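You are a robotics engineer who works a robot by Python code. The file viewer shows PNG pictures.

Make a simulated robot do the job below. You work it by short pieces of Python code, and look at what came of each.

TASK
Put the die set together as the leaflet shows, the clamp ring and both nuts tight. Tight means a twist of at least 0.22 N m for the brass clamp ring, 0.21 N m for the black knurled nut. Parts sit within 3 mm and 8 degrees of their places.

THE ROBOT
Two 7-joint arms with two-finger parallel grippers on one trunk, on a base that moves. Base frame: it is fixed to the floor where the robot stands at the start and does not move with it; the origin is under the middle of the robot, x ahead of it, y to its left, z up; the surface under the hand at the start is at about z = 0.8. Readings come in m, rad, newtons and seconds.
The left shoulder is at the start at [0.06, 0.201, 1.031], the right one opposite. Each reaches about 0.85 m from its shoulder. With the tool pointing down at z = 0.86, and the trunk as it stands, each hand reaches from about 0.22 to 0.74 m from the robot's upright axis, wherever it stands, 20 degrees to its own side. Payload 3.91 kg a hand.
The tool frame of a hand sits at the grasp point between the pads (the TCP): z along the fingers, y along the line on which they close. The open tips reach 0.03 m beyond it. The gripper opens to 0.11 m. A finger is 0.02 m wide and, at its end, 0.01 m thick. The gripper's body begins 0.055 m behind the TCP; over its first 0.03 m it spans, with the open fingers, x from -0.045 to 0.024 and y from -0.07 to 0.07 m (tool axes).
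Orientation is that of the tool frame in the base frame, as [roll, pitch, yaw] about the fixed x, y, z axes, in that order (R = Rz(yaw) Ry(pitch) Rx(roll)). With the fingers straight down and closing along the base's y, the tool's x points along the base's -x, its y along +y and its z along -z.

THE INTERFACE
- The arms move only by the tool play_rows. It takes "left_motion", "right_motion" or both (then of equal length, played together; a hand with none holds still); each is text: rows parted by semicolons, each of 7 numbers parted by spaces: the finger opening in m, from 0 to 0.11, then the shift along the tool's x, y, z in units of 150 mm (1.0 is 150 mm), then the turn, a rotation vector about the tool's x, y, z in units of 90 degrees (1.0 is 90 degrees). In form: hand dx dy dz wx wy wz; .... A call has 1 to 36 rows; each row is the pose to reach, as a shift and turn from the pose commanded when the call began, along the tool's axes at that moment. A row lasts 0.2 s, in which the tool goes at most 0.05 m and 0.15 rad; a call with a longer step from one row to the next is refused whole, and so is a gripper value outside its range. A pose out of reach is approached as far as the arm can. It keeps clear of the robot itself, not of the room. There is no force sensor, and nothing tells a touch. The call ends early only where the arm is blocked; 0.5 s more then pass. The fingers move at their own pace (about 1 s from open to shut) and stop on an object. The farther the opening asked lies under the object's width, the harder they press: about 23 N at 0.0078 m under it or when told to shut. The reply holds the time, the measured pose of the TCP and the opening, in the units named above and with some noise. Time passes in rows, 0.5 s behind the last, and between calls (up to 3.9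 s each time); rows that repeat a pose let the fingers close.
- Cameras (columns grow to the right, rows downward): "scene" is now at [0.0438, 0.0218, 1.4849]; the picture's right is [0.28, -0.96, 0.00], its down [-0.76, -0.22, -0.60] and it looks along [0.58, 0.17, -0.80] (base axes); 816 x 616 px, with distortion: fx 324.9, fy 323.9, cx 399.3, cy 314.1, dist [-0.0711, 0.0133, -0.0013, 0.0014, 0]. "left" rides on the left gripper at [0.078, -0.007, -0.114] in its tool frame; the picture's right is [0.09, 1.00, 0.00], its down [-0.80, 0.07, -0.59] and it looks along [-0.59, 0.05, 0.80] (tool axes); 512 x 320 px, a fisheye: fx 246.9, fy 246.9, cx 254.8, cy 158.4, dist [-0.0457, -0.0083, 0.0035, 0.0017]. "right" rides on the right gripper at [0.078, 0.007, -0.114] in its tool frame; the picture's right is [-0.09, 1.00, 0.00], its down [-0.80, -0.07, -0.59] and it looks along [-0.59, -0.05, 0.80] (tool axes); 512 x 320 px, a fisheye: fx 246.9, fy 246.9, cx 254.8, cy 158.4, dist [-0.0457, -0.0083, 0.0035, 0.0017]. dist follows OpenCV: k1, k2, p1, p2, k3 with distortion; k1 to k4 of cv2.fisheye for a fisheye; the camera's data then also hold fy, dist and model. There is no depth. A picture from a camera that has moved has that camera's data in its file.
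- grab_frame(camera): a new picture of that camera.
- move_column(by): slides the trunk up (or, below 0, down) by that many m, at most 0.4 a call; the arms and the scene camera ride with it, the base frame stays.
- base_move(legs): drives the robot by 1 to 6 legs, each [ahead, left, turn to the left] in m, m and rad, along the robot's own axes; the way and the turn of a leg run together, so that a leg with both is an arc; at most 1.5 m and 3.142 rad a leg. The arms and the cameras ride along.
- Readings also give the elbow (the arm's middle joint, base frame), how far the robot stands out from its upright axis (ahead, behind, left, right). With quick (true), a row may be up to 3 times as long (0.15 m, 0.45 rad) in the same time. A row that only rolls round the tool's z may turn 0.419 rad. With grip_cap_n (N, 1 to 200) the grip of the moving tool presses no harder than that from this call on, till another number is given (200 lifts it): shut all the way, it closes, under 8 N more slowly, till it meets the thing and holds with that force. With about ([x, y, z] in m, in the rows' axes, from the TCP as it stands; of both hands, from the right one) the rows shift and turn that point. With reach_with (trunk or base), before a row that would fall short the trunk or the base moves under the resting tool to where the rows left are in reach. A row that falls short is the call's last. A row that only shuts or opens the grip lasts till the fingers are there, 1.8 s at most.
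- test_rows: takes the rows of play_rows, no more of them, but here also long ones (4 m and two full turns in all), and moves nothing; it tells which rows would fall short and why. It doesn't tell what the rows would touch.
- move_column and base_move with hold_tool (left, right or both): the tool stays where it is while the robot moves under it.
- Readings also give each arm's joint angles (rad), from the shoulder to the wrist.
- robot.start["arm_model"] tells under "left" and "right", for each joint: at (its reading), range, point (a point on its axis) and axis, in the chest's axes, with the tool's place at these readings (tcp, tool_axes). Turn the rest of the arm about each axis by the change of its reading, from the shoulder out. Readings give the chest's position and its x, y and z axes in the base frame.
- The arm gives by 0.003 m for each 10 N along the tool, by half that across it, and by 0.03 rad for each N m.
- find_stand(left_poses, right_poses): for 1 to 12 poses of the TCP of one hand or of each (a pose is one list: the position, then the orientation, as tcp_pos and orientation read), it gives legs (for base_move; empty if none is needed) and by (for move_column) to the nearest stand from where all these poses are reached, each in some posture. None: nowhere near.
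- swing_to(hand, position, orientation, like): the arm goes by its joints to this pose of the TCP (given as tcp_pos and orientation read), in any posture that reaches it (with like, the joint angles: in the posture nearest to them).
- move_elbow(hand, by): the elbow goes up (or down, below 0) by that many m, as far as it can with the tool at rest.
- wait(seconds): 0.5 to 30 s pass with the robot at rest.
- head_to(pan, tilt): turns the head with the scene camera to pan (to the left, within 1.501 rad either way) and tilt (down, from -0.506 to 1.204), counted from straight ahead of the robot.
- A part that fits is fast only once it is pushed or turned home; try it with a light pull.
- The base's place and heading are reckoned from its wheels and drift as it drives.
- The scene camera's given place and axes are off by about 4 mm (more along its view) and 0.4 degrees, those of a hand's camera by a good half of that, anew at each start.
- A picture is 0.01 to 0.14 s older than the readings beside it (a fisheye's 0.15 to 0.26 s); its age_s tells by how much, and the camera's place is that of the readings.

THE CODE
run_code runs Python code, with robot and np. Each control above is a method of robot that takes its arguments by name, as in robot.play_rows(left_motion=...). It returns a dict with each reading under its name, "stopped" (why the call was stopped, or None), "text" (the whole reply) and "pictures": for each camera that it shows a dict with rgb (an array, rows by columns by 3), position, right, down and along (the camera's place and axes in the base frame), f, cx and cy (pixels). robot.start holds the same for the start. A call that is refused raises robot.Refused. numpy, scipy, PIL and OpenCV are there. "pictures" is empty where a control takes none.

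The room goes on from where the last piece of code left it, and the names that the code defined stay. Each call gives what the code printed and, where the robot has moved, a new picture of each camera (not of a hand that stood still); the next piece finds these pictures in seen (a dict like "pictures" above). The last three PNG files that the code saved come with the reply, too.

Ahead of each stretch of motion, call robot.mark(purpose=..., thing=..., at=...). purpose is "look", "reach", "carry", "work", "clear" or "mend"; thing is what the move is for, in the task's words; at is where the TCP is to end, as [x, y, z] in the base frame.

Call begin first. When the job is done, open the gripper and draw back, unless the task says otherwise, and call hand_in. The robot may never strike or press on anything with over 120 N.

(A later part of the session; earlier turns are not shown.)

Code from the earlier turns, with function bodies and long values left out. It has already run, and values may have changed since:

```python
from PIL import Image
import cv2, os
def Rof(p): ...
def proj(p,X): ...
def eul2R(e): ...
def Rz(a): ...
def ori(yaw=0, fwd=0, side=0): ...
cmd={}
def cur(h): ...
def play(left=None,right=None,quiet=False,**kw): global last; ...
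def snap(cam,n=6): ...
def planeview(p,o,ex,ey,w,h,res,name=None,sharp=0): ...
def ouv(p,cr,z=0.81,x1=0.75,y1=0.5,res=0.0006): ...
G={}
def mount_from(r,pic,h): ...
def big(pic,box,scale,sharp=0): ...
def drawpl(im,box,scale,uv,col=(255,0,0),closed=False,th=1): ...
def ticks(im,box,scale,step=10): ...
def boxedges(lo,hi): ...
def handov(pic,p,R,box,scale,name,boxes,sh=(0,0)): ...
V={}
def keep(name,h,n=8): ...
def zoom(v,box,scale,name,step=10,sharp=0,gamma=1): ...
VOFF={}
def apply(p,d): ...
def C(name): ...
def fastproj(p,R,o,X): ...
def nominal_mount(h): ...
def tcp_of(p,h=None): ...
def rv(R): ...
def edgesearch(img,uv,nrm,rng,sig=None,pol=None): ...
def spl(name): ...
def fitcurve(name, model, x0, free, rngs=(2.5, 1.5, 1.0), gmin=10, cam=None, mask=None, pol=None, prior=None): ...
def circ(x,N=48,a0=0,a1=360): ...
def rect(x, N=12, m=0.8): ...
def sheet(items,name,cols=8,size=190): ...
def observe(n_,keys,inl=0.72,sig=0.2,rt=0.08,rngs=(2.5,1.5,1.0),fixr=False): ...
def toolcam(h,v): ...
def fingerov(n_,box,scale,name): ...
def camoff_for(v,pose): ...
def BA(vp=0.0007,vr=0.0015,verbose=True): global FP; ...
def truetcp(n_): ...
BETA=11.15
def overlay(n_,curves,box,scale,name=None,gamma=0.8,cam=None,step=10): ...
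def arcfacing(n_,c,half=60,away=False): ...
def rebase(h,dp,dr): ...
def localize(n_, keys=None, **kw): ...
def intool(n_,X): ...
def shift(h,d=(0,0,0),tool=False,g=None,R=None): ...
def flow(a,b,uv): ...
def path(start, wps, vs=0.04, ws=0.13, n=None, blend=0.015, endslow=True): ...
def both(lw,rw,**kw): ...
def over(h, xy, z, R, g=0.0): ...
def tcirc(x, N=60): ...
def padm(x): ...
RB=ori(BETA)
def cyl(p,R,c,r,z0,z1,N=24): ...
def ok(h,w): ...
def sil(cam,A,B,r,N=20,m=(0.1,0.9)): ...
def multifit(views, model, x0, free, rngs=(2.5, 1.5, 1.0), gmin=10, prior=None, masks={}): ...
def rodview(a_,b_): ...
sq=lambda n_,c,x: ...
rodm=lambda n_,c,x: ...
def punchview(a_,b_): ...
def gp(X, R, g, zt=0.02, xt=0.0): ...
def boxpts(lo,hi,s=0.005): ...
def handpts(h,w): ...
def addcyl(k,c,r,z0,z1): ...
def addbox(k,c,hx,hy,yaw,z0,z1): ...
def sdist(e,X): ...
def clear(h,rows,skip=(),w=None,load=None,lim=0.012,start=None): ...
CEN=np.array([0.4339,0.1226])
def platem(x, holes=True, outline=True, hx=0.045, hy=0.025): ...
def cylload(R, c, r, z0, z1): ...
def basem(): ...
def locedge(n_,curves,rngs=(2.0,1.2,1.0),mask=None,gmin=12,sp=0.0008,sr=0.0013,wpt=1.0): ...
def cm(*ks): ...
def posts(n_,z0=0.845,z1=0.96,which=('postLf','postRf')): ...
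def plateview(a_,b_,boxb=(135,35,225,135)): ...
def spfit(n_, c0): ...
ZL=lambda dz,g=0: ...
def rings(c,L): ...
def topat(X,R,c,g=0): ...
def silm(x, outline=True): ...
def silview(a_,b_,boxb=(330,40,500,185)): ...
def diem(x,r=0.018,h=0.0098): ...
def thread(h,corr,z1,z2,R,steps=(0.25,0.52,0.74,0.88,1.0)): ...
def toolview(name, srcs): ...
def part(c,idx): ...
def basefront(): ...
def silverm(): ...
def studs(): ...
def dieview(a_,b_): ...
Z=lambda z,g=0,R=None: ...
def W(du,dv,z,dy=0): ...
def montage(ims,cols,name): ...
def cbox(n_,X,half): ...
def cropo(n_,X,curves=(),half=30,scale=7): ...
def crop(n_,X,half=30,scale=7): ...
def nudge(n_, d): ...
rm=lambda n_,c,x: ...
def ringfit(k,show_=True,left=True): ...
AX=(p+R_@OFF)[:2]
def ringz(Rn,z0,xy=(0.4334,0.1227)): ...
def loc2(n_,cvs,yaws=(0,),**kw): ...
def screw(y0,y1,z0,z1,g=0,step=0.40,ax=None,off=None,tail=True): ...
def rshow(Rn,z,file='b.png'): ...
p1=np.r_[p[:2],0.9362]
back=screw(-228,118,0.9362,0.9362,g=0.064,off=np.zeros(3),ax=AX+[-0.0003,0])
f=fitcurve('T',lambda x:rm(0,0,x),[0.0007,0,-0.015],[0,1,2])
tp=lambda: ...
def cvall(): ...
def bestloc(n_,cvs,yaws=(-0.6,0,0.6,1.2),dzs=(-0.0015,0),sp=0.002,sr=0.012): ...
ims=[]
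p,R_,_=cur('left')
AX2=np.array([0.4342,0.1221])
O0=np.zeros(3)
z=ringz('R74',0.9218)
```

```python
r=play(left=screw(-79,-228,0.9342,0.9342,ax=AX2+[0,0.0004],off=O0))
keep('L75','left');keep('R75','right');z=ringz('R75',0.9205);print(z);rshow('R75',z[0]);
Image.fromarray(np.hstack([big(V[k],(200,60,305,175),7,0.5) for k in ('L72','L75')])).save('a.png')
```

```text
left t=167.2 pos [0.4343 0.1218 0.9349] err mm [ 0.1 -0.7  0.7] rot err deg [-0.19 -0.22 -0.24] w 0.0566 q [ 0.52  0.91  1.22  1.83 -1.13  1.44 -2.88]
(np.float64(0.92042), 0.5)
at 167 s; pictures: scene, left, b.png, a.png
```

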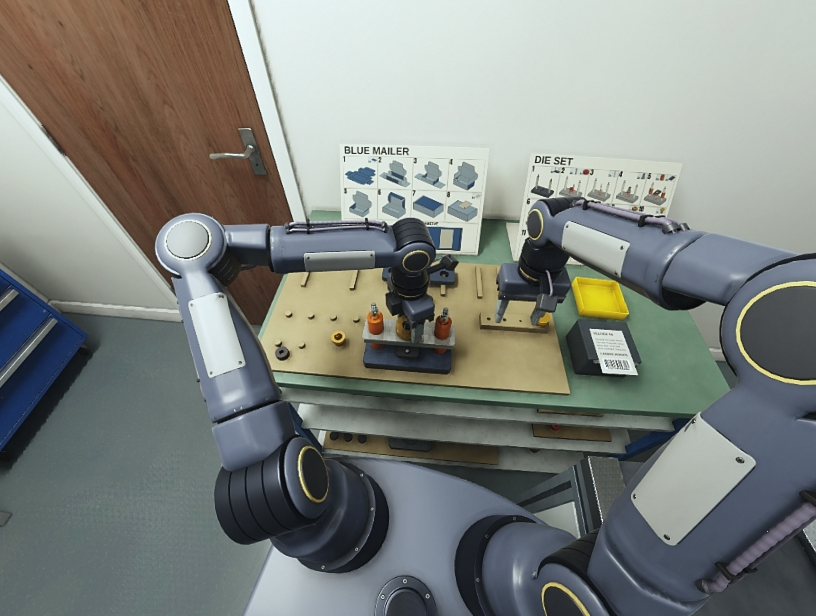

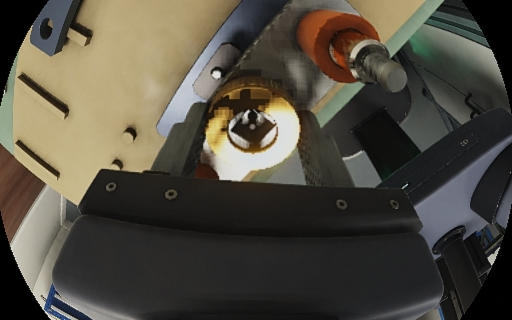

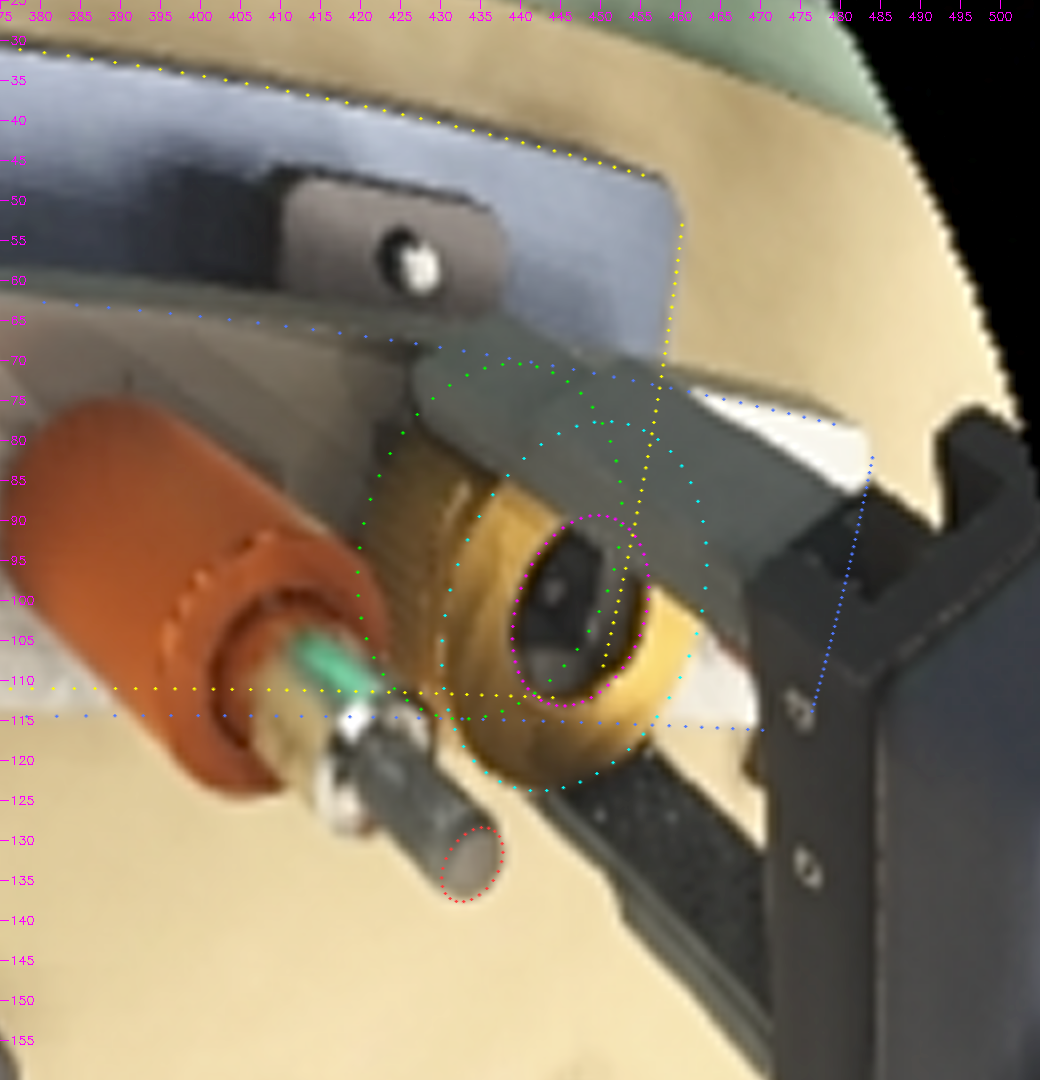

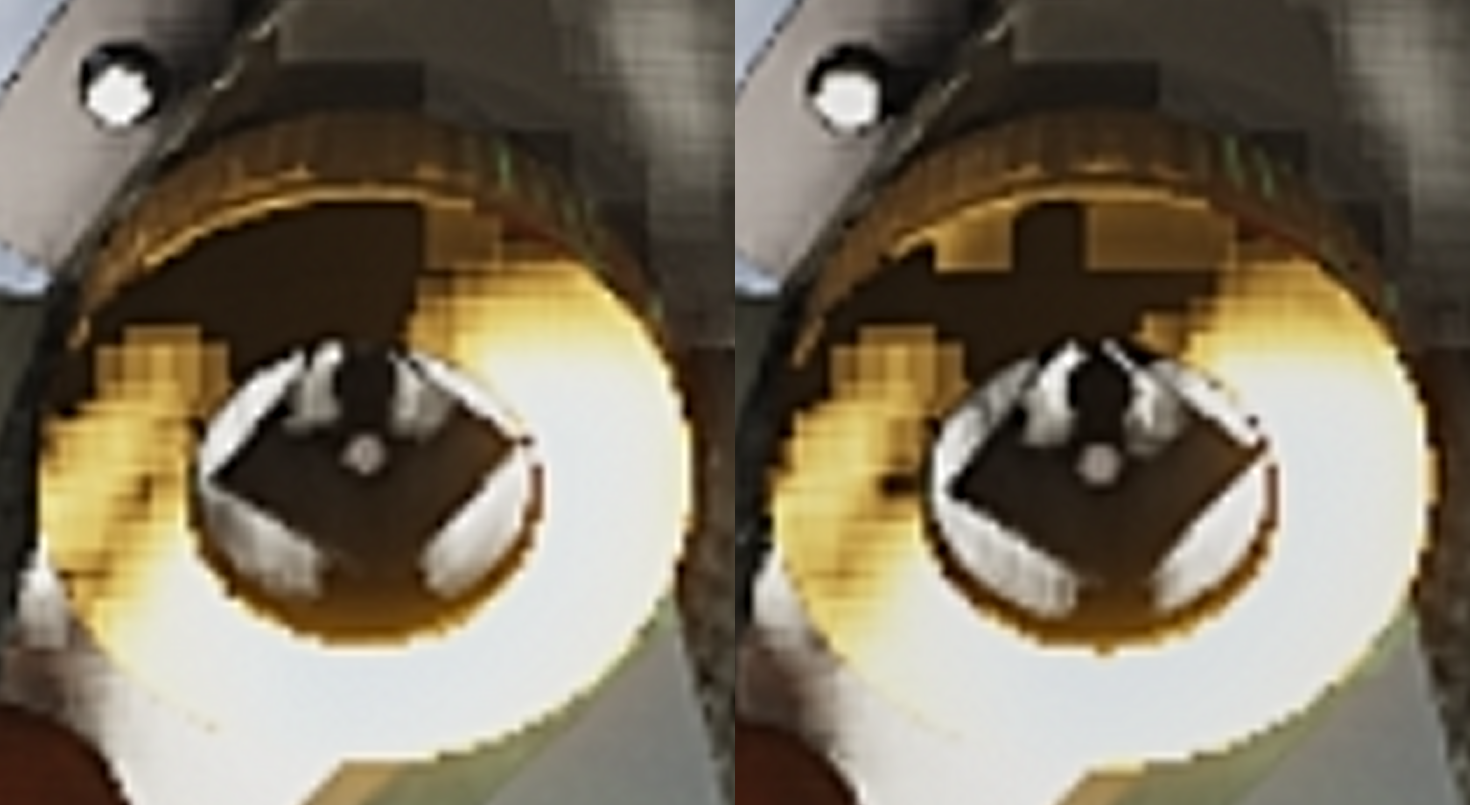

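```python
p,R_,_=cur('left');AX3=np.array([0.4341,0.1224])
back=screw(-228,118,0.9342,0.9346,g=0.064,off=O0,ax=AX3)
clear('left',back,skip=('boss','die','rod','lpunch'),start=(p,R_,0.064))
def yawlag(r,h='left'): return rv(eul2R(r[h+'_orientation'])@cmd[h]['R'].T)[2]
r=play(left=[(p,R_,0.064)]+back+[(back[-1][0],back[-1][1],0)]+screw(118,11,0.9344,0.9335,ax=AX3,off=O0))
print('lag',yawlag(r))
keep('L76','left');keep('R76','right');z=ringz('R76',0.9200);print(z);rshow('R76',z[0]);
```

```text
left clearances: {('silver', 'finger'): (np.float64(7.7), [0.434, 0.122, 0.934]), ('postLs', 'body'): (np.float64(8.5), [0.434, 0.122, 0.934]), ('postRs', 'body'): (np.float64(8.1), [0.434, 0.122, 0.934]), ('spL2', 'finger'): (np.float64(5.0), [0.434, 0.122, 0.934]), ('spR2', 'finger'): (np.float64(4.5), [0.434, 0.122, 0.934])}
left t=173.9 pos [0.434  0.1222 0.9346] err mm [-0.1 -0.2  1.1] rot err deg [-0.18 -0.15 -0.19] w 0.0569 q [ 0.1   0.56  0.51  1.84 -0.7   1.05  0.98]
lag -0.1946424720721436
(np.float64(0.92001), 0.4)
at 174 s; pictures: scene, left, b.png
```

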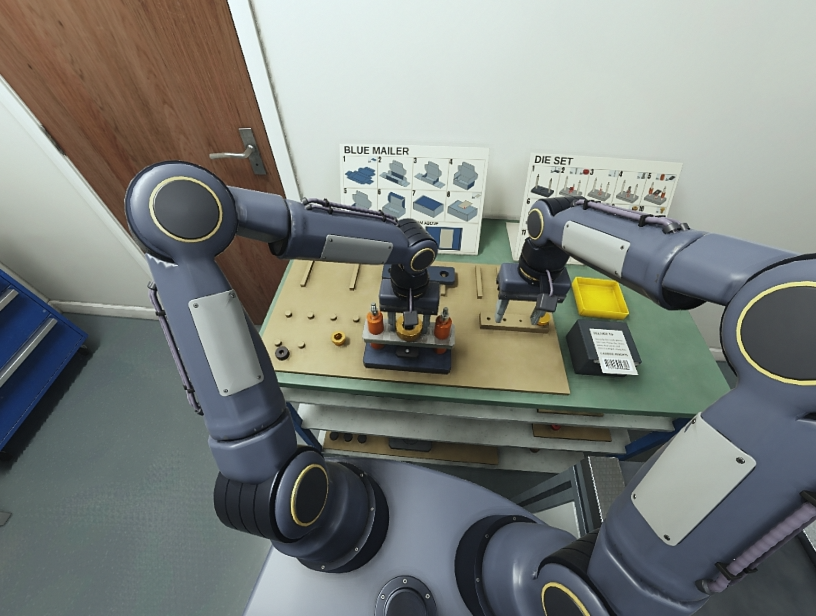

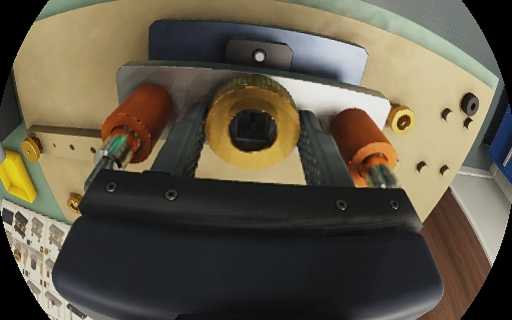

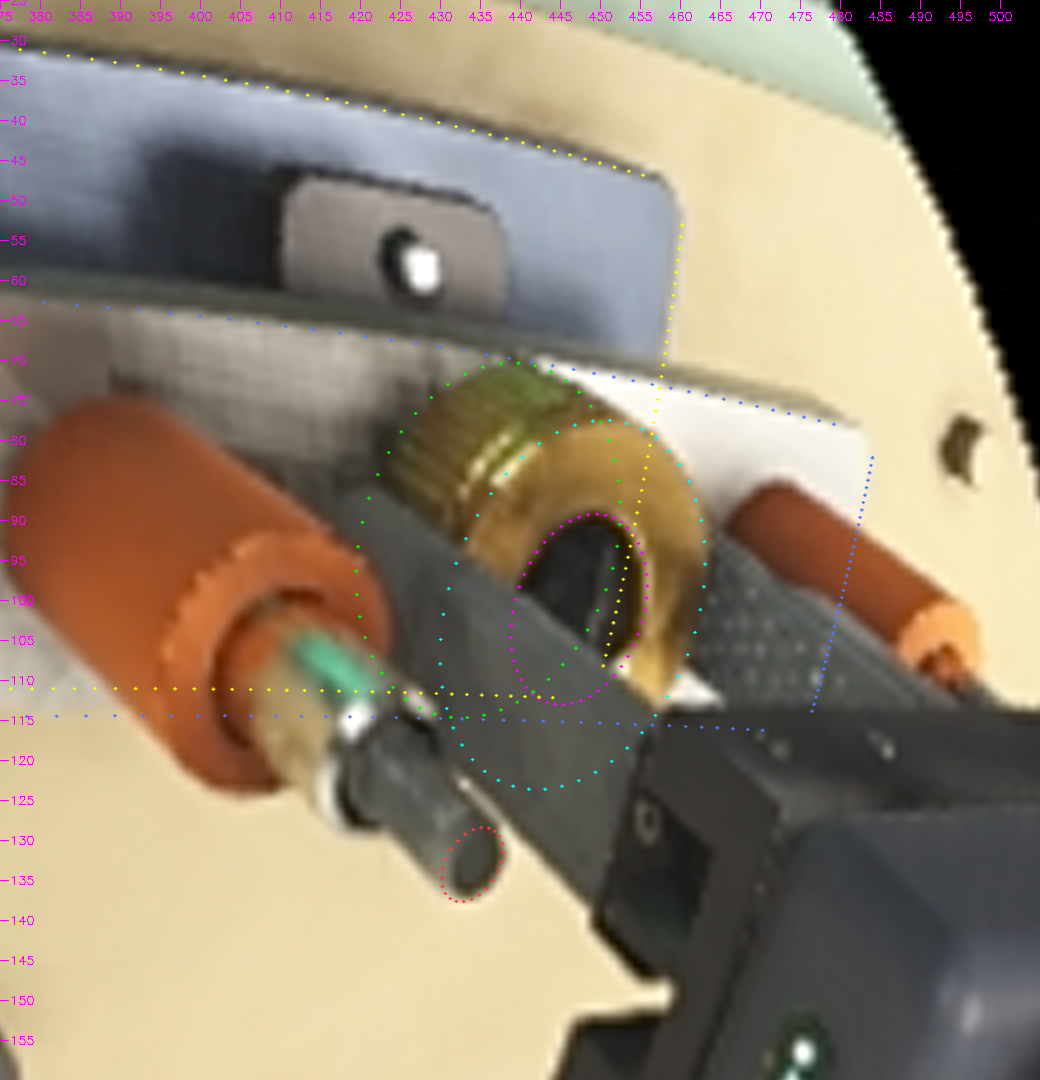

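```python
r=play(left=screw(11,-79,0.9335,0.9332,ax=AX3,off=O0,step=0.33))
print('lag',yawlag(r))
keep('L77','left');keep('R77','right');z=ringz('R77',0.9196);print(z);rshow('R77',z[0]);
Image.fromarray(np.hstack([big(V[k],(200,60,305,175),7,0.5) for k in ('L74','L77')])).save('a.png')
```

```text
left t=175.5 pos [0.434  0.1221 0.9343] err mm [-0.1 -0.3  1.1] rot err deg [-0.01  0.03 -0.22] w 0.0569 q [ 0.3   0.66  0.8   1.83 -0.86  1.17 -0.47]
lag -0.21672383014472468
(np.float64(0.91972), 0.76)
at 175 s; pictures: scene, left, b.png, a.png
```

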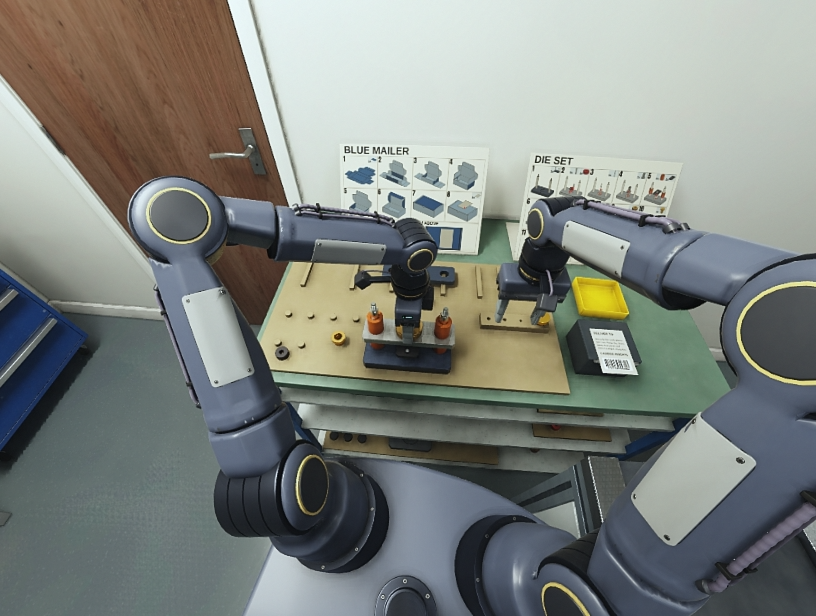

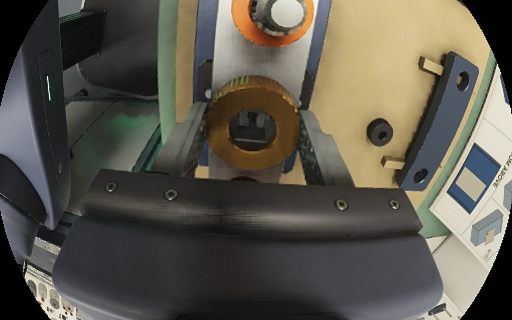

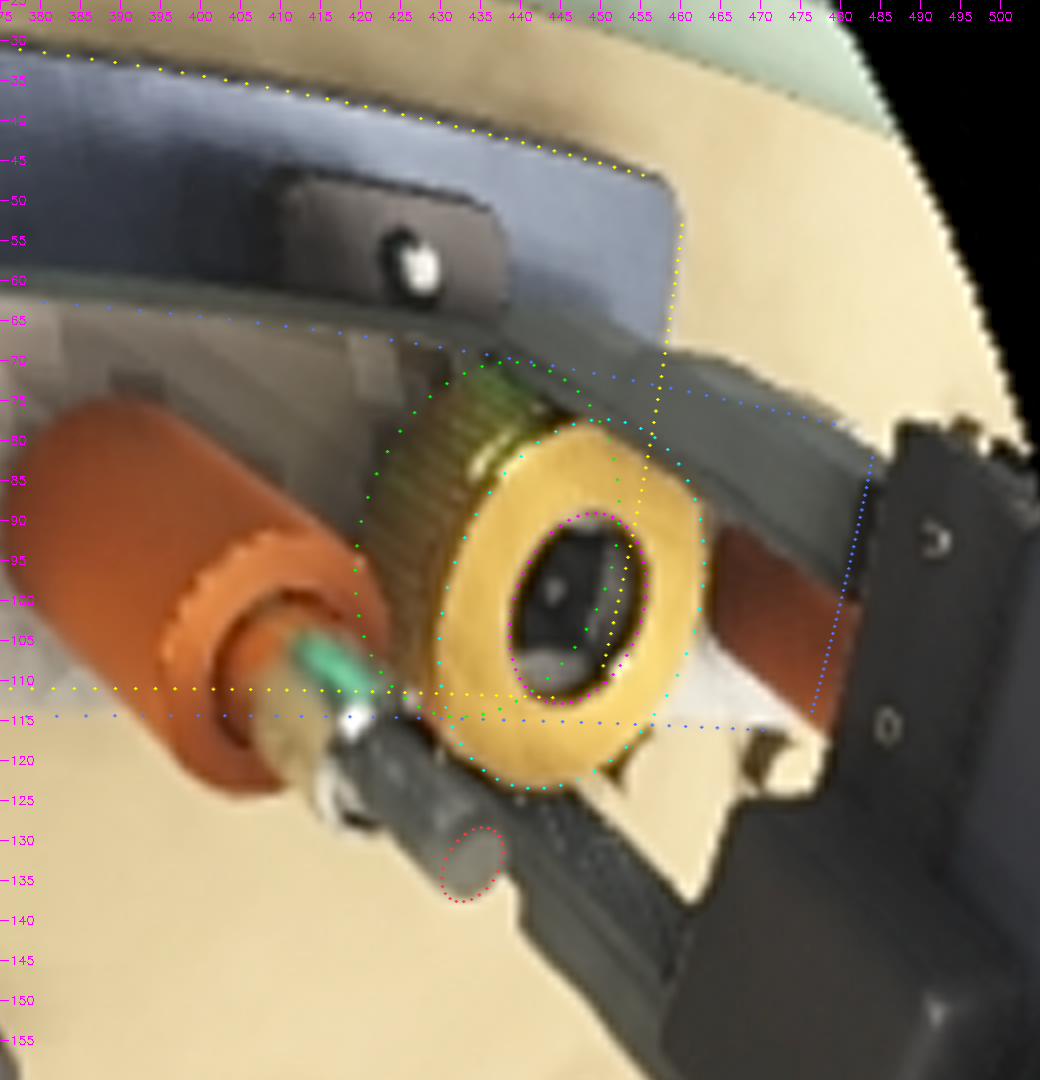

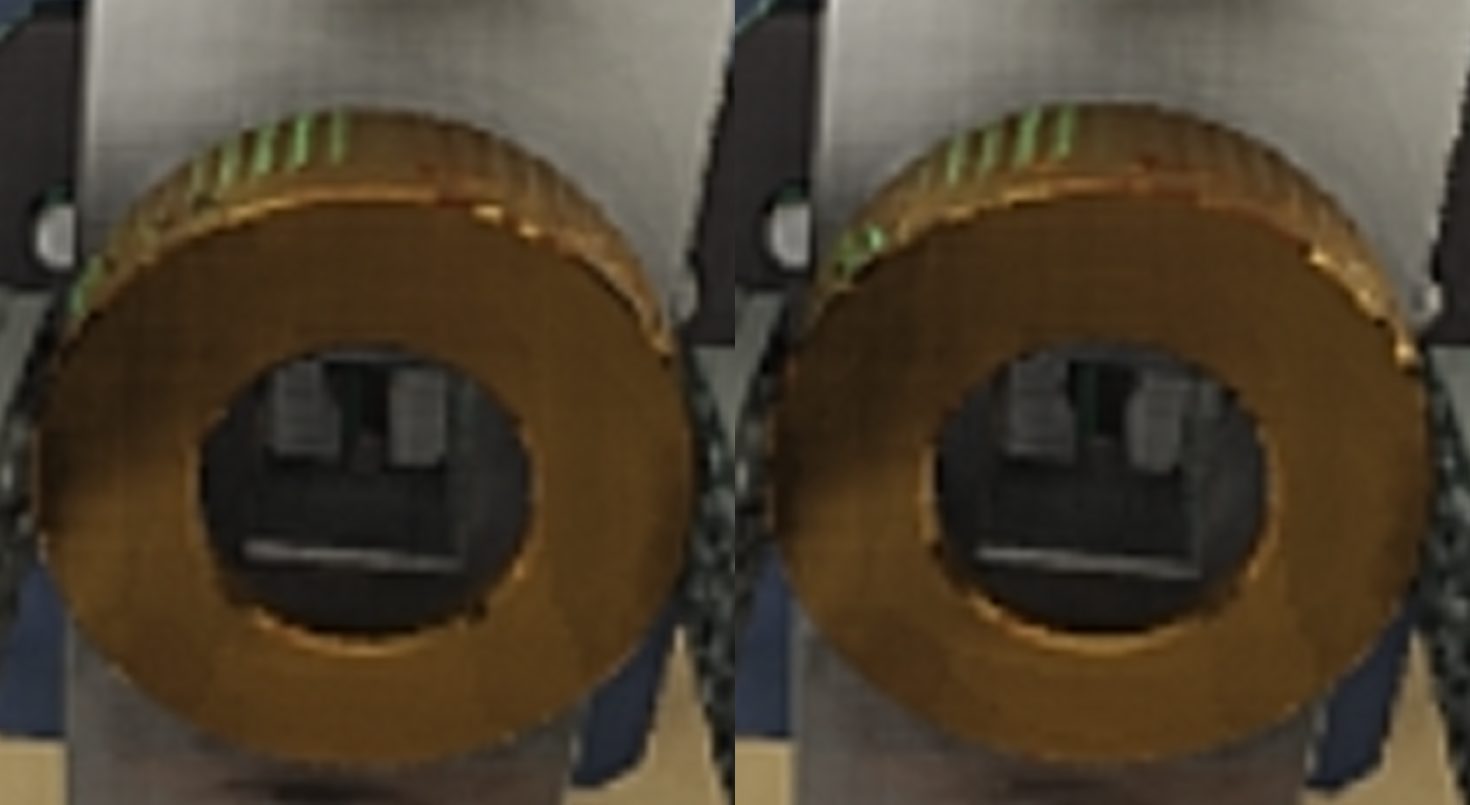

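```python
yy=-79;k=77
for y1 in (-154,-228):
    r=play(left=screw(yy,y1,0.9332,0.9331,ax=AX3,off=O0,step=0.33));yy=y1;k+=1
    keep('L%d'%k,'left');keep('R%d'%k,'right');z=ringz('R%d'%k,0.9194);print('lag',yawlag(r),z)
    if yawlag(r)>0.05: break
rshow('R%d'%k,z[0]);
```

```text
left t=177.0 pos [0.434  0.1225 0.9335] err mm [-0.1  0.1  0.4] rot err deg [ 0.19  0.09 -0.05] w 0.0569 q [ 0.44  0.78  1.04  1.83 -1.01  1.31 -1.66]
lag -0.04501183215906043 (np.float64(0.91923), 0.54)
left t=178.6 pos [0.434  0.1226 0.9332] err mm [-0.1  0.2  0.1] rot err deg [ 0.1  -0.11 -0.13] w 0.0569 q [ 0.52  0.92  1.22  1.84 -1.14  1.45 -2.88]
lag -0.1284547190346023 (np.float64(0.91901), 0.56)
at 179 s; pictures: scene, left, b.png
```

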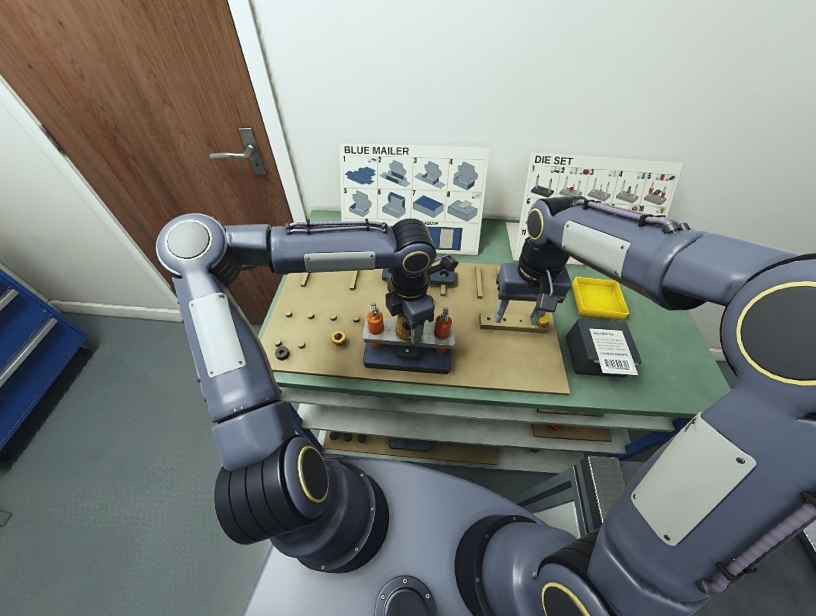

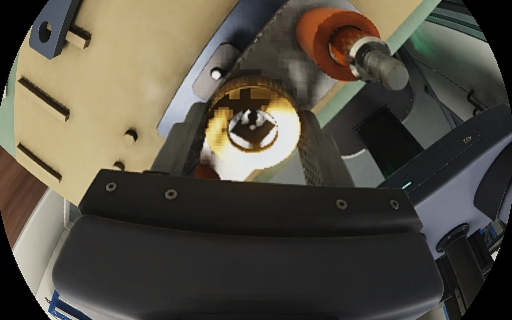

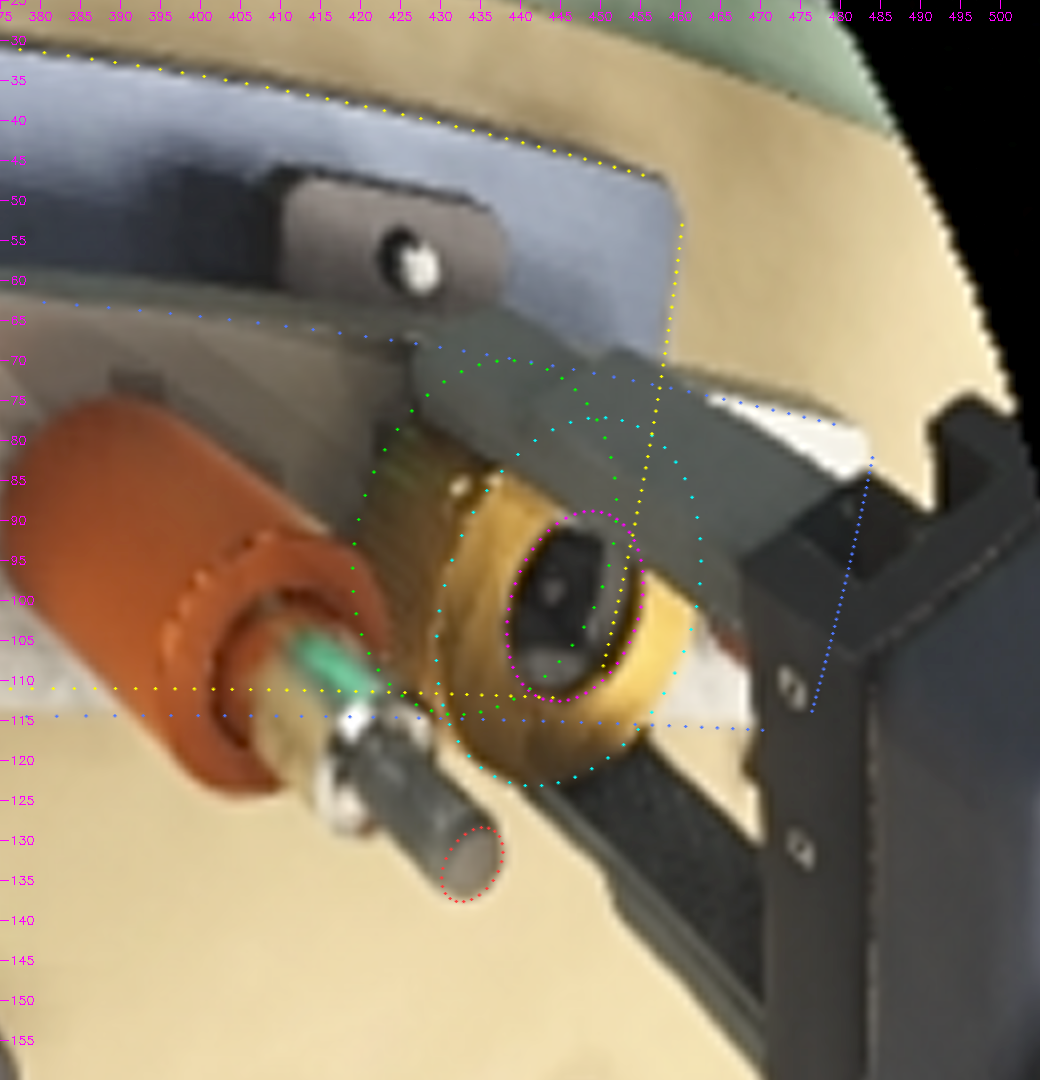

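```python
p,R_,_=cur('left')
back=screw(-228,70,0.9333,0.9338,g=0.064,off=O0,ax=AX3)
r=play(left=[(p,R_,0.064)]+back+[(back[-1][0],back[-1][1],0)]+screw(70,-4,0.9336,0.933,ax=AX3,off=O0,step=0.33))
yy=-4;k=80
keep('L%d'%k,'left');keep('R%d'%k,'right');z=ringz('R%d'%k,0.9187);print('lag',yawlag(r),z)
if yawlag(r)<0.1:
    r=play(left=screw(yy,-79,0.933,0.9328,ax=AX3,off=O0,step=0.33));yy=-79;k+=1
    keep('L%d'%k,'left');keep('R%d'%k,'right');z=ringz('R%d'%k,0.9185);print('lag',yawlag(r),z)
rshow('R%d'%k,z[0]);
```

```text
left t=184.7 pos [0.4337 0.1229 0.9338] err mm [-0.4  0.5  0.8] rot err deg [-0.15  0.01  0.41] w 0.0571 q [ 0.13  0.58  0.56  1.84 -0.72  1.07  0.75]
lag 0.4137048890413094 (np.float64(0.91915), 0.46)
at 185 s; pictures: scene, left, b.png
```

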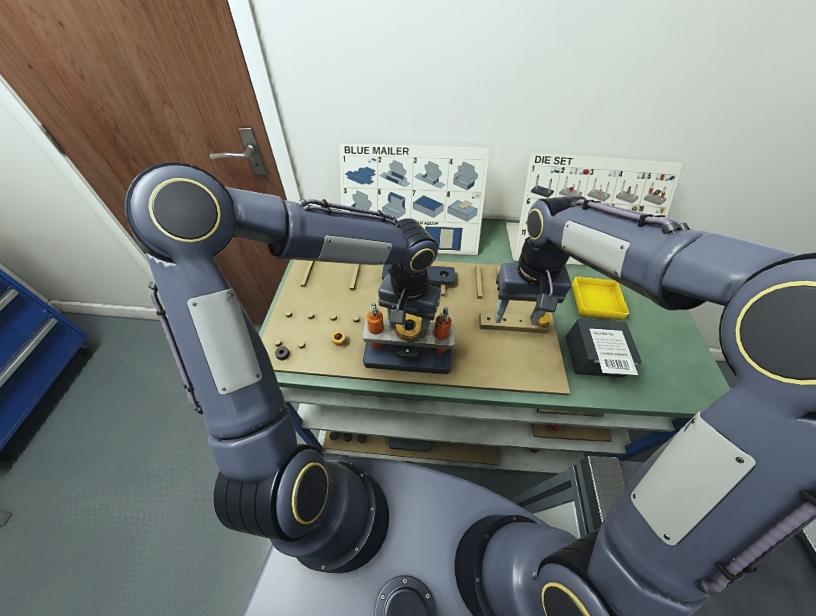

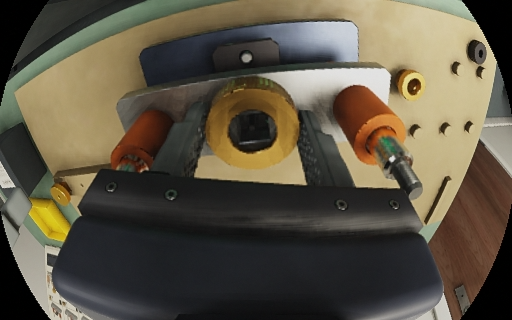

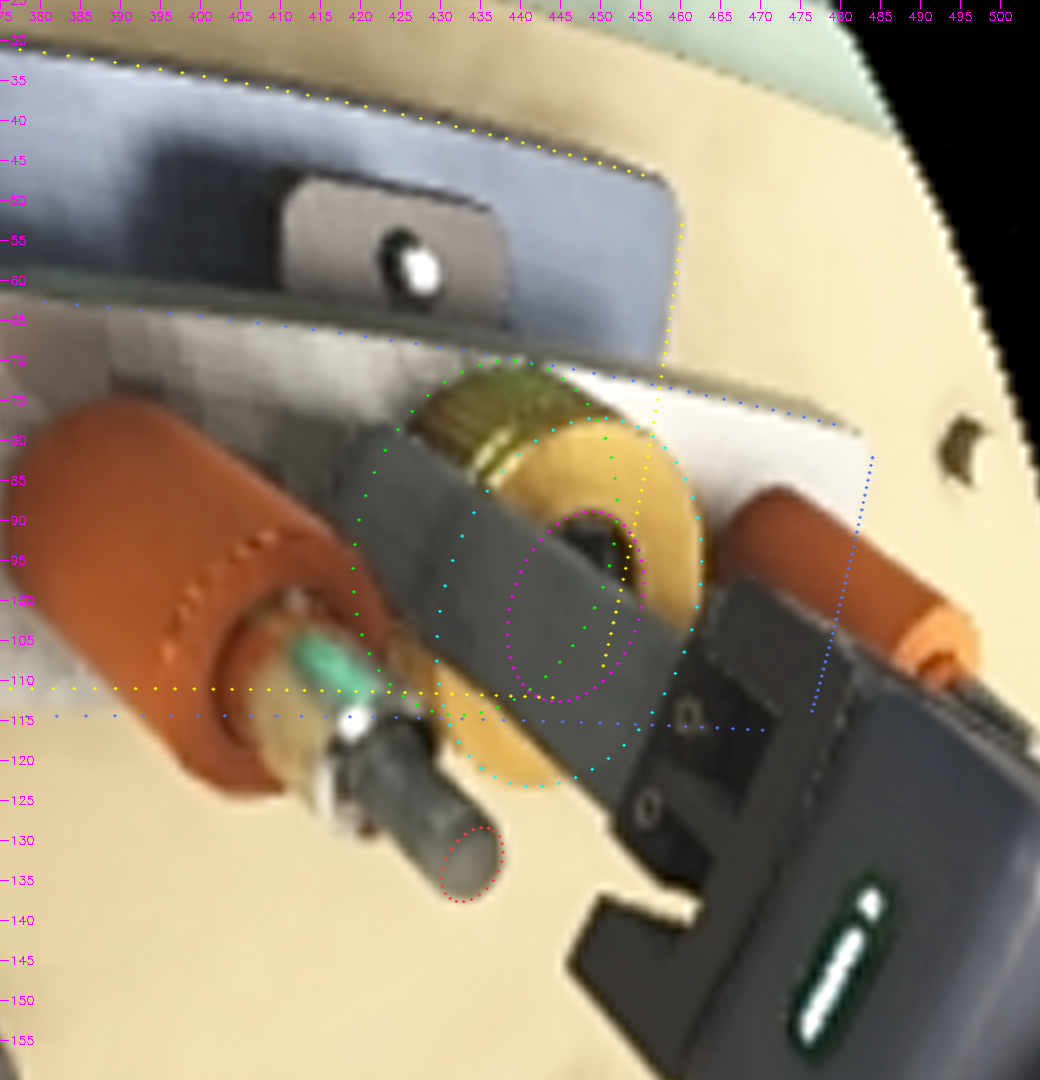

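```python
r=play(left=[(np.r_[AX3,0.9334],ori(y),0) for y in (-10,-16,-20,-20.7)])
keep('L81','left');keep('R81','right');z=ringz('R81',0.919);print('lag',yawlag(r),z)
Image.fromarray(np.vstack([np.hstack([big(V[k],(420,65,470,105),15,0.8) for k in ('R80','R81')]),np.hstack([big(V[k],(215,70,290,100),10,0.8) for k in ('L80','L81')])])).save('a.png')
```

```text
left t=185.8 pos [0.4342 0.123  0.9339] err mm [0.1 0.6 0.5] rot err deg [0.09 0.33 0.61] w 0.0571 q [ 0.17  0.59  0.61  1.83 -0.75  1.1   0.48]
lag 0.6126206351627422 (np.float64(0.91919), 0.49)
at 186 s; pictures: scene, left, a.png
```

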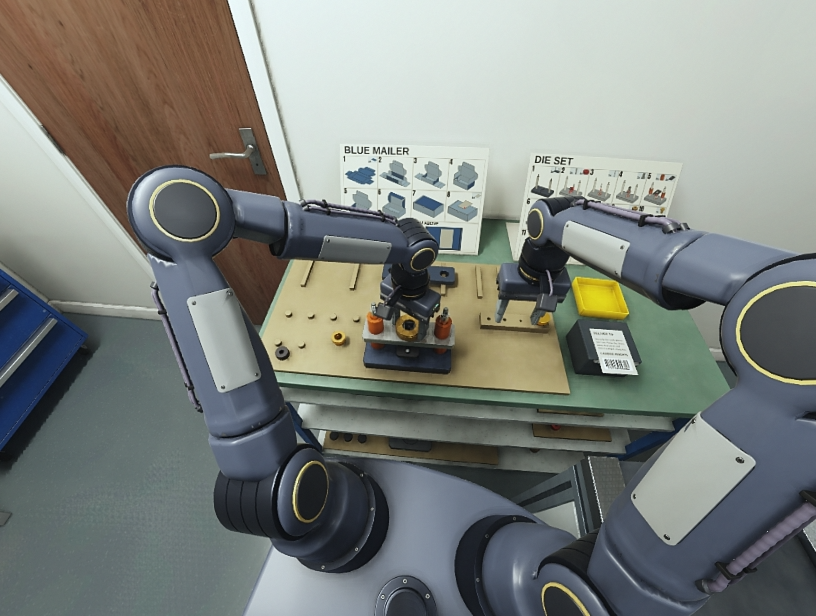

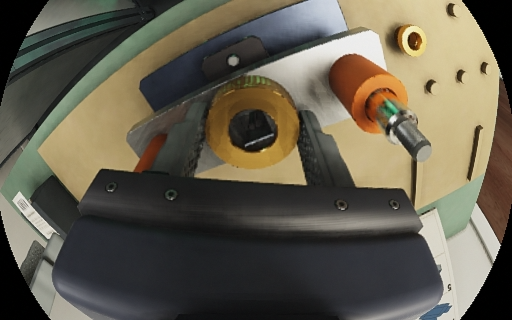

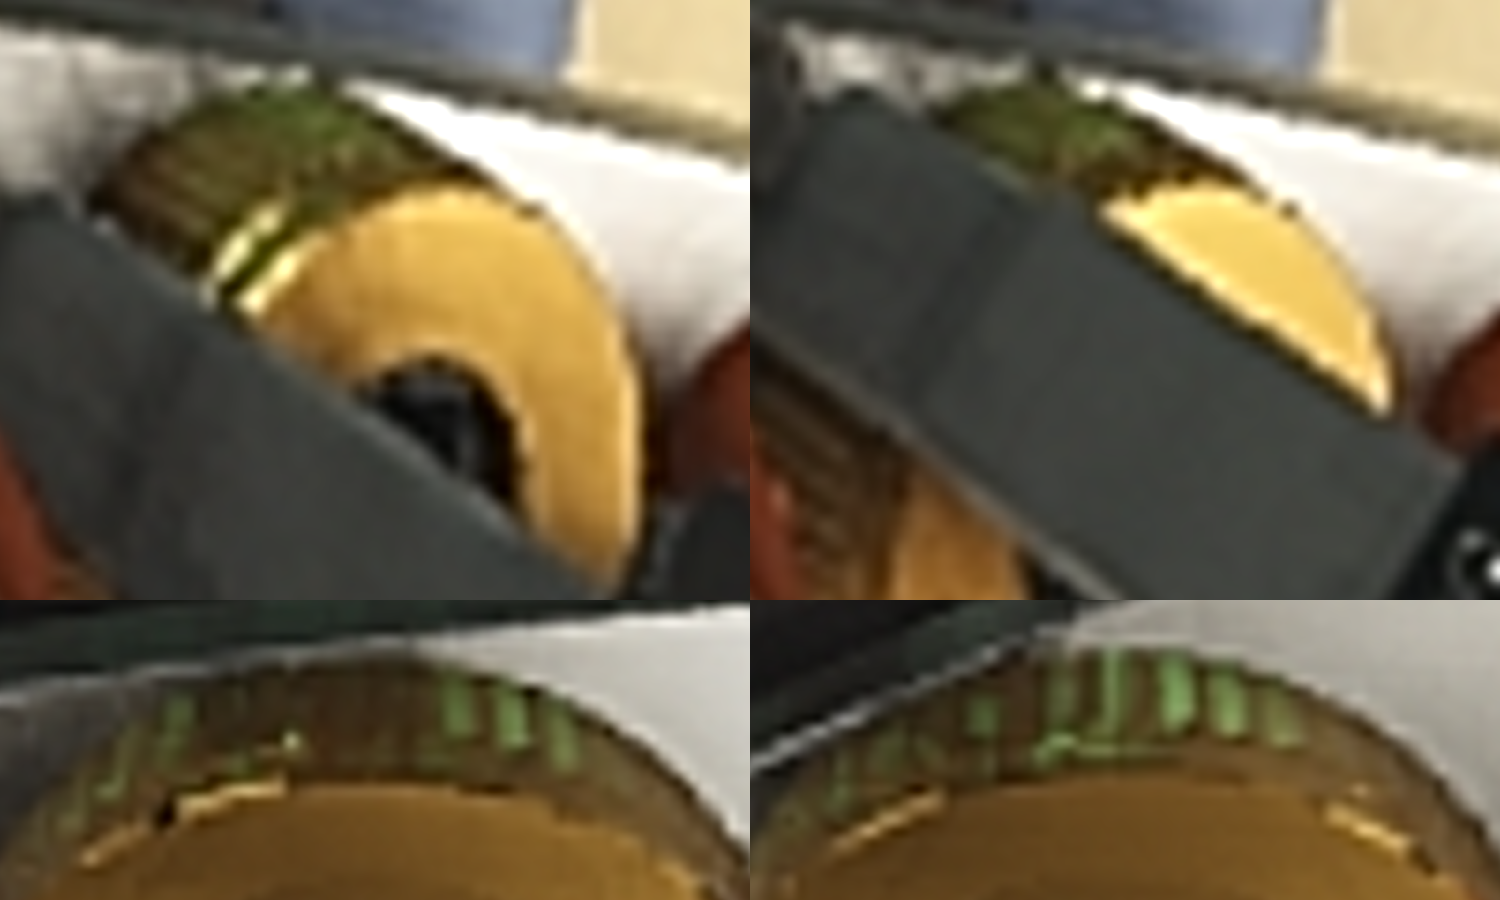

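```python
XT=np.array([0.6715,0.159,0.838])
def topm(x,hx=0.029,hy=0.1):  # x,y,z,yaw
    v=np.array([-np.sin(x[3]),np.cos(x[3])]);L=[circ([*(x[:2]+s*0.072*v),x[2],0.0125],28) for s in (1,-1)]+[rect([x[0],x[1],x[2],x[4] if len(x)>4 else hx,x[5] if len(x)>5 else hy,x[3]],24,0.8)]
    return np.concatenate([a for a,b in L]),np.concatenate([b for a,b in L])
x0=np.array([0.6715,0.1593,0.8375,np.radians(BETA),0.029,0.1])
L=[]
for k in V:
    if k[0] in 'RL' and 'tcp' in V[k]:
        c=C(k);uv=proj(c,XT);d=XT-np.array(c['position']);
        if 30<uv[0]<482 and 20<uv[1]<170 and np.linalg.norm(d)<0.4: L.append((k,np.round(uv).tolist(),round(float(np.linalg.norm(d)),3)))
print(L)
bestloc('L77',cvall(),yaws=(0,0.6))
montage([cropo(k,XT,[topm(x0)[0]],90,4) for k in ['L77','L68','L49','L50','S66','L48']],3,'a.png')
```

```text
[('L36', [90.0, 146.0], 0.381), ('L37', [91.0, 147.0], 0.381), ('R42', [242.0, 131.0], 0.358), ('R43', [242.0, 163.0], 0.321), ('R44', [243.0, 163.0], 0.321), ('L44', [371.0, 153.0], 0.379), ('R47', [167.0, 155.0], 0.39), ('L49', [412.0, 95.0], 0.394), ('L50', [421.0, 105.0], 0.375), ('L51', [455.0, 136.0], 0.318), ('L68', [69.0, 23.0], 0.335), ('L69', [52.0, 32.0], 0.311), ('L71', [446.0, 117.0], 0.333), ('L73', [49.0, 27.0], 0.307), ('L74', [442.0, 126.0], 0.334), ('L77', [445.0, 126.0], 0.332)]
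L77 edges 115/496 true [0.435  0.1227 0.9344] true-cmd mm [0.89 0.25 1.22] deg [-0.28  0.47  1.55]
at 186 s; pictures: none, as the robot has not moved
```

```python
ims=[cropo(k,XT,[topm(x0)[0]],90,3) for k in ['L77','L68','L49','L50','S66','L51']]
print([i.shape for i in ims])
montage(ims,3,'t1.png')
```

```text
[(540, 540, 3), (540, 540, 3), (540, 540, 3), (540, 540, 3), (540, 540, 3), (540, 540, 3)]
at 186 s; pictures: t1.png
```

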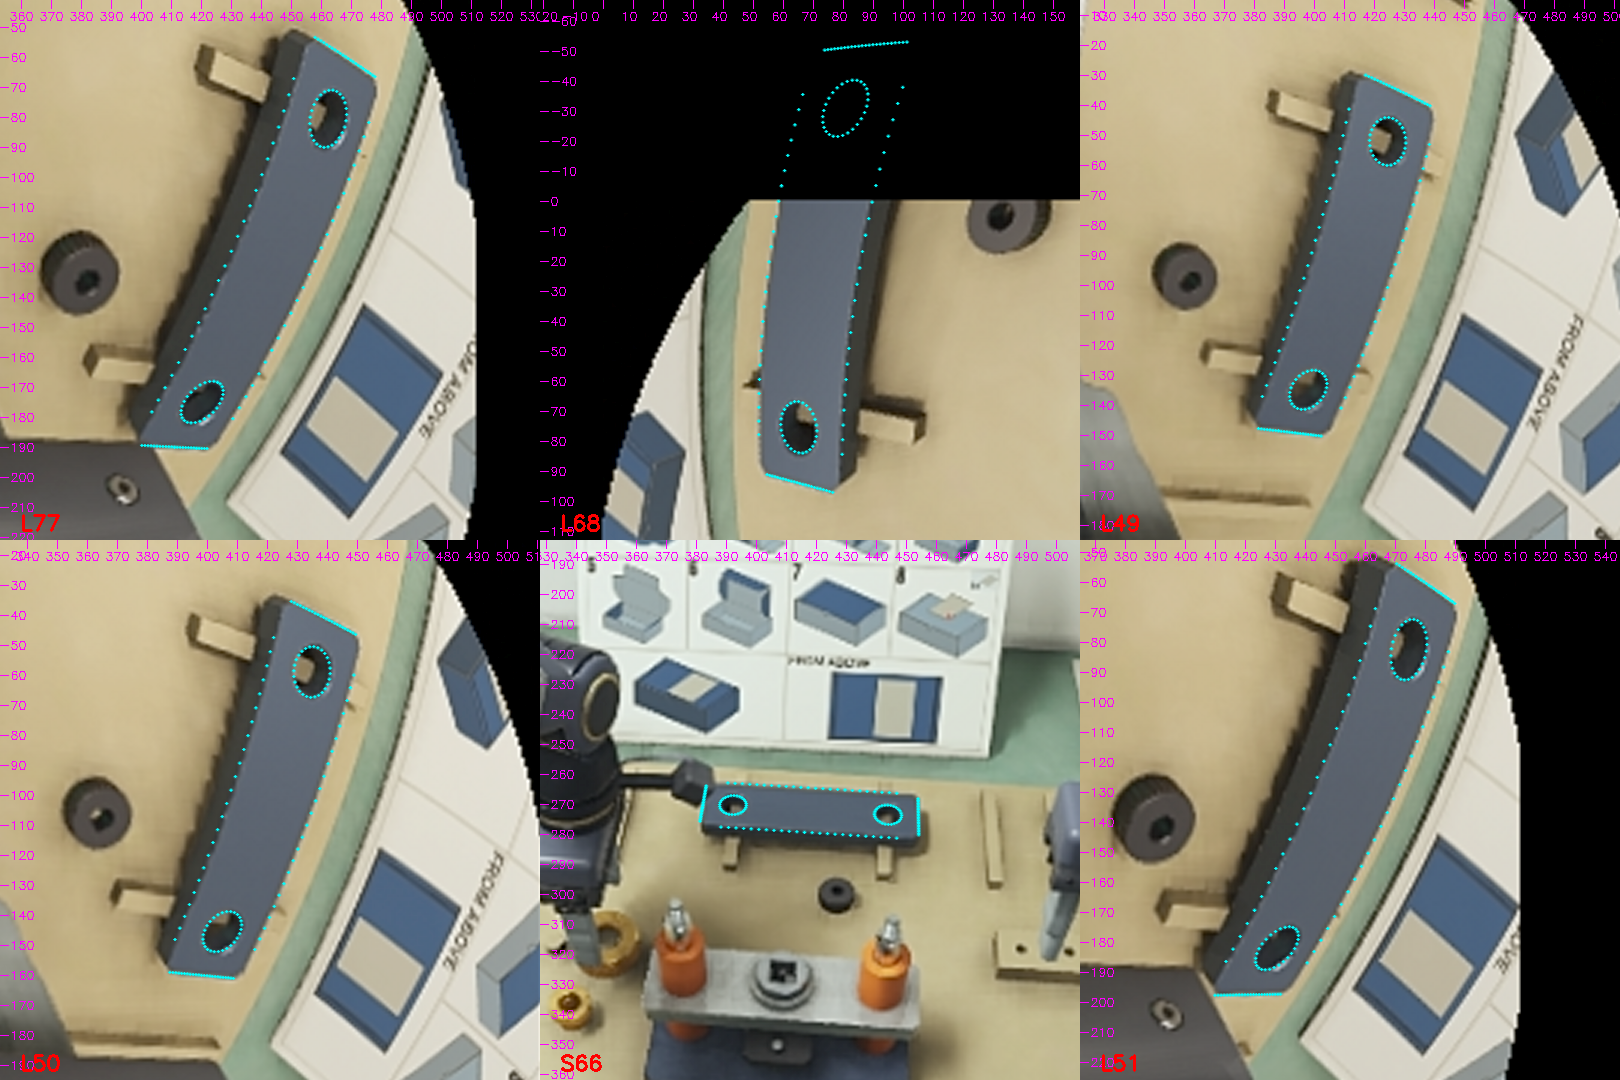

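```python
x,i=multifit(['L77','L49','L50','L51','L68'],lambda n,c,x:topm(x),x0,[0,1,2,3,4,5]);print(x,np.degrees(x[3]),i);TOP=x
addcyl('ring',CEN,0.0285,0.897,0.9192)
p,R_,_=cur('left');u=G['upunch']
lw=[(np.r_[p[:2],0.985],R_,0.064),(np.array([0.452,0.135,1.025]),ori(-20),0.066),(np.array([0.49,0.26,1.025]),ori(-14),0.075),(np.array([0.505,0.335,1.0]),ori(-12),0.08)]
rw=[(np.array([0.585,-0.165,0.95]),RB,0.058),(np.r_[u[:2],0.905],RB,0.056)]
la=path((p,R_,0.064),lw,vs=0.042,blend=0.018);ra=path(cur('right'),rw,n=len(la))
clear('left',la,start=(p,R_,0.064));clear('right',ra+[(np.r_[u[:2],0.8705],RB,0.056)]);ok('left',lw);ok('right',rw+[(np.r_[u[:2],0.8705],RB,0.056)])
robot.mark(purpose='clear',thing='brass clamp ring',at=[0.505,0.335,1.0])
play(left=[(p,R_,0.064)])
robot.mark(purpose='reach',thing='upper punch',at=[float(u[0]),float(u[1]),0.8705])
r=play(left=la,right=ra)
keep('L82','left');keep('R82','right');keep('S82','scene')
localize('R82',['upunch'],inl=0.4)
f=fitcurve('R82',circ,[*u,0.02],[0,1]);print(f['x'],f['inl'],intool('R82',f['x'][:3]))
overlay('R82',[circ([*u,0.02])[0],circ([*G['dow2'][:2],0.83,0.004],12)[0],circ([*G['rod'][:2],0.83,0.003],12)[0]],(170,40,400,190),5,'a.png')
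zoom(V['S82'],(355,290,465,380),9,'c.png')
```

```text
[0.6712 0.1593 0.8381 0.1943 0.0279 0.0998] 11.129968342356516 {'L77': 0.74, 'L49': 0.91, 'L50': 0.71, 'L51': 0.85, 'L68': 0.46}
left clearances: {('boss', 'finger'): (np.float64(10.6), [0.434, 0.122, 0.939]), ('ring', 'finger'): (np.float64(4.4), [0.434, 0.122, 0.939])}
right clearances: {('upunch', 'finger'): (np.float64(9.1), [0.593, -0.172, 0.882]), ('rack', 'finger'): (np.float64(10.5), [0.593, -0.172, 0.87])}
left t=186.5 pos [0.4333 0.1236 0.9342] err mm [-0.8  1.2  0.8] rot err deg [0.09 0.15 0.04] w 0.064 q [ 0.17  0.59  0.61  1.83 -0.75  1.1   0.47]
left t=189.1 pos [0.5043 0.3352 1.0018] err mm [-0.7  0.2  1.8] rot err deg [ 0.11  0.09 -0.07] w 0.0802 q [ 0.53  0.51  0.59  1.41 -0.65  1.34 -0.05]
right t=189.1 pos [ 0.5933 -0.1718  0.9049] err mm [-0.   0.3 -0.1] rot err deg [ 0.04 -0.05  0.23] w 0.0568 q [-0.24  0.89 -0.26  1.2  -0.17  1.1  -0.04]
R82 res px {'upunch': 0.07}
R82 true [ 0.5935 -0.1725  0.905 ] true-cmd mm [ 0.21 -0.34  0.04] deg [ 0.   -0.02  0.14]
[ 0.5936 -0.1718  0.8554  0.02  ] 0.4375 [-0.0002  0.0006  0.0497]
at 189 s; pictures: scene, right, left, a.png, c.png
```

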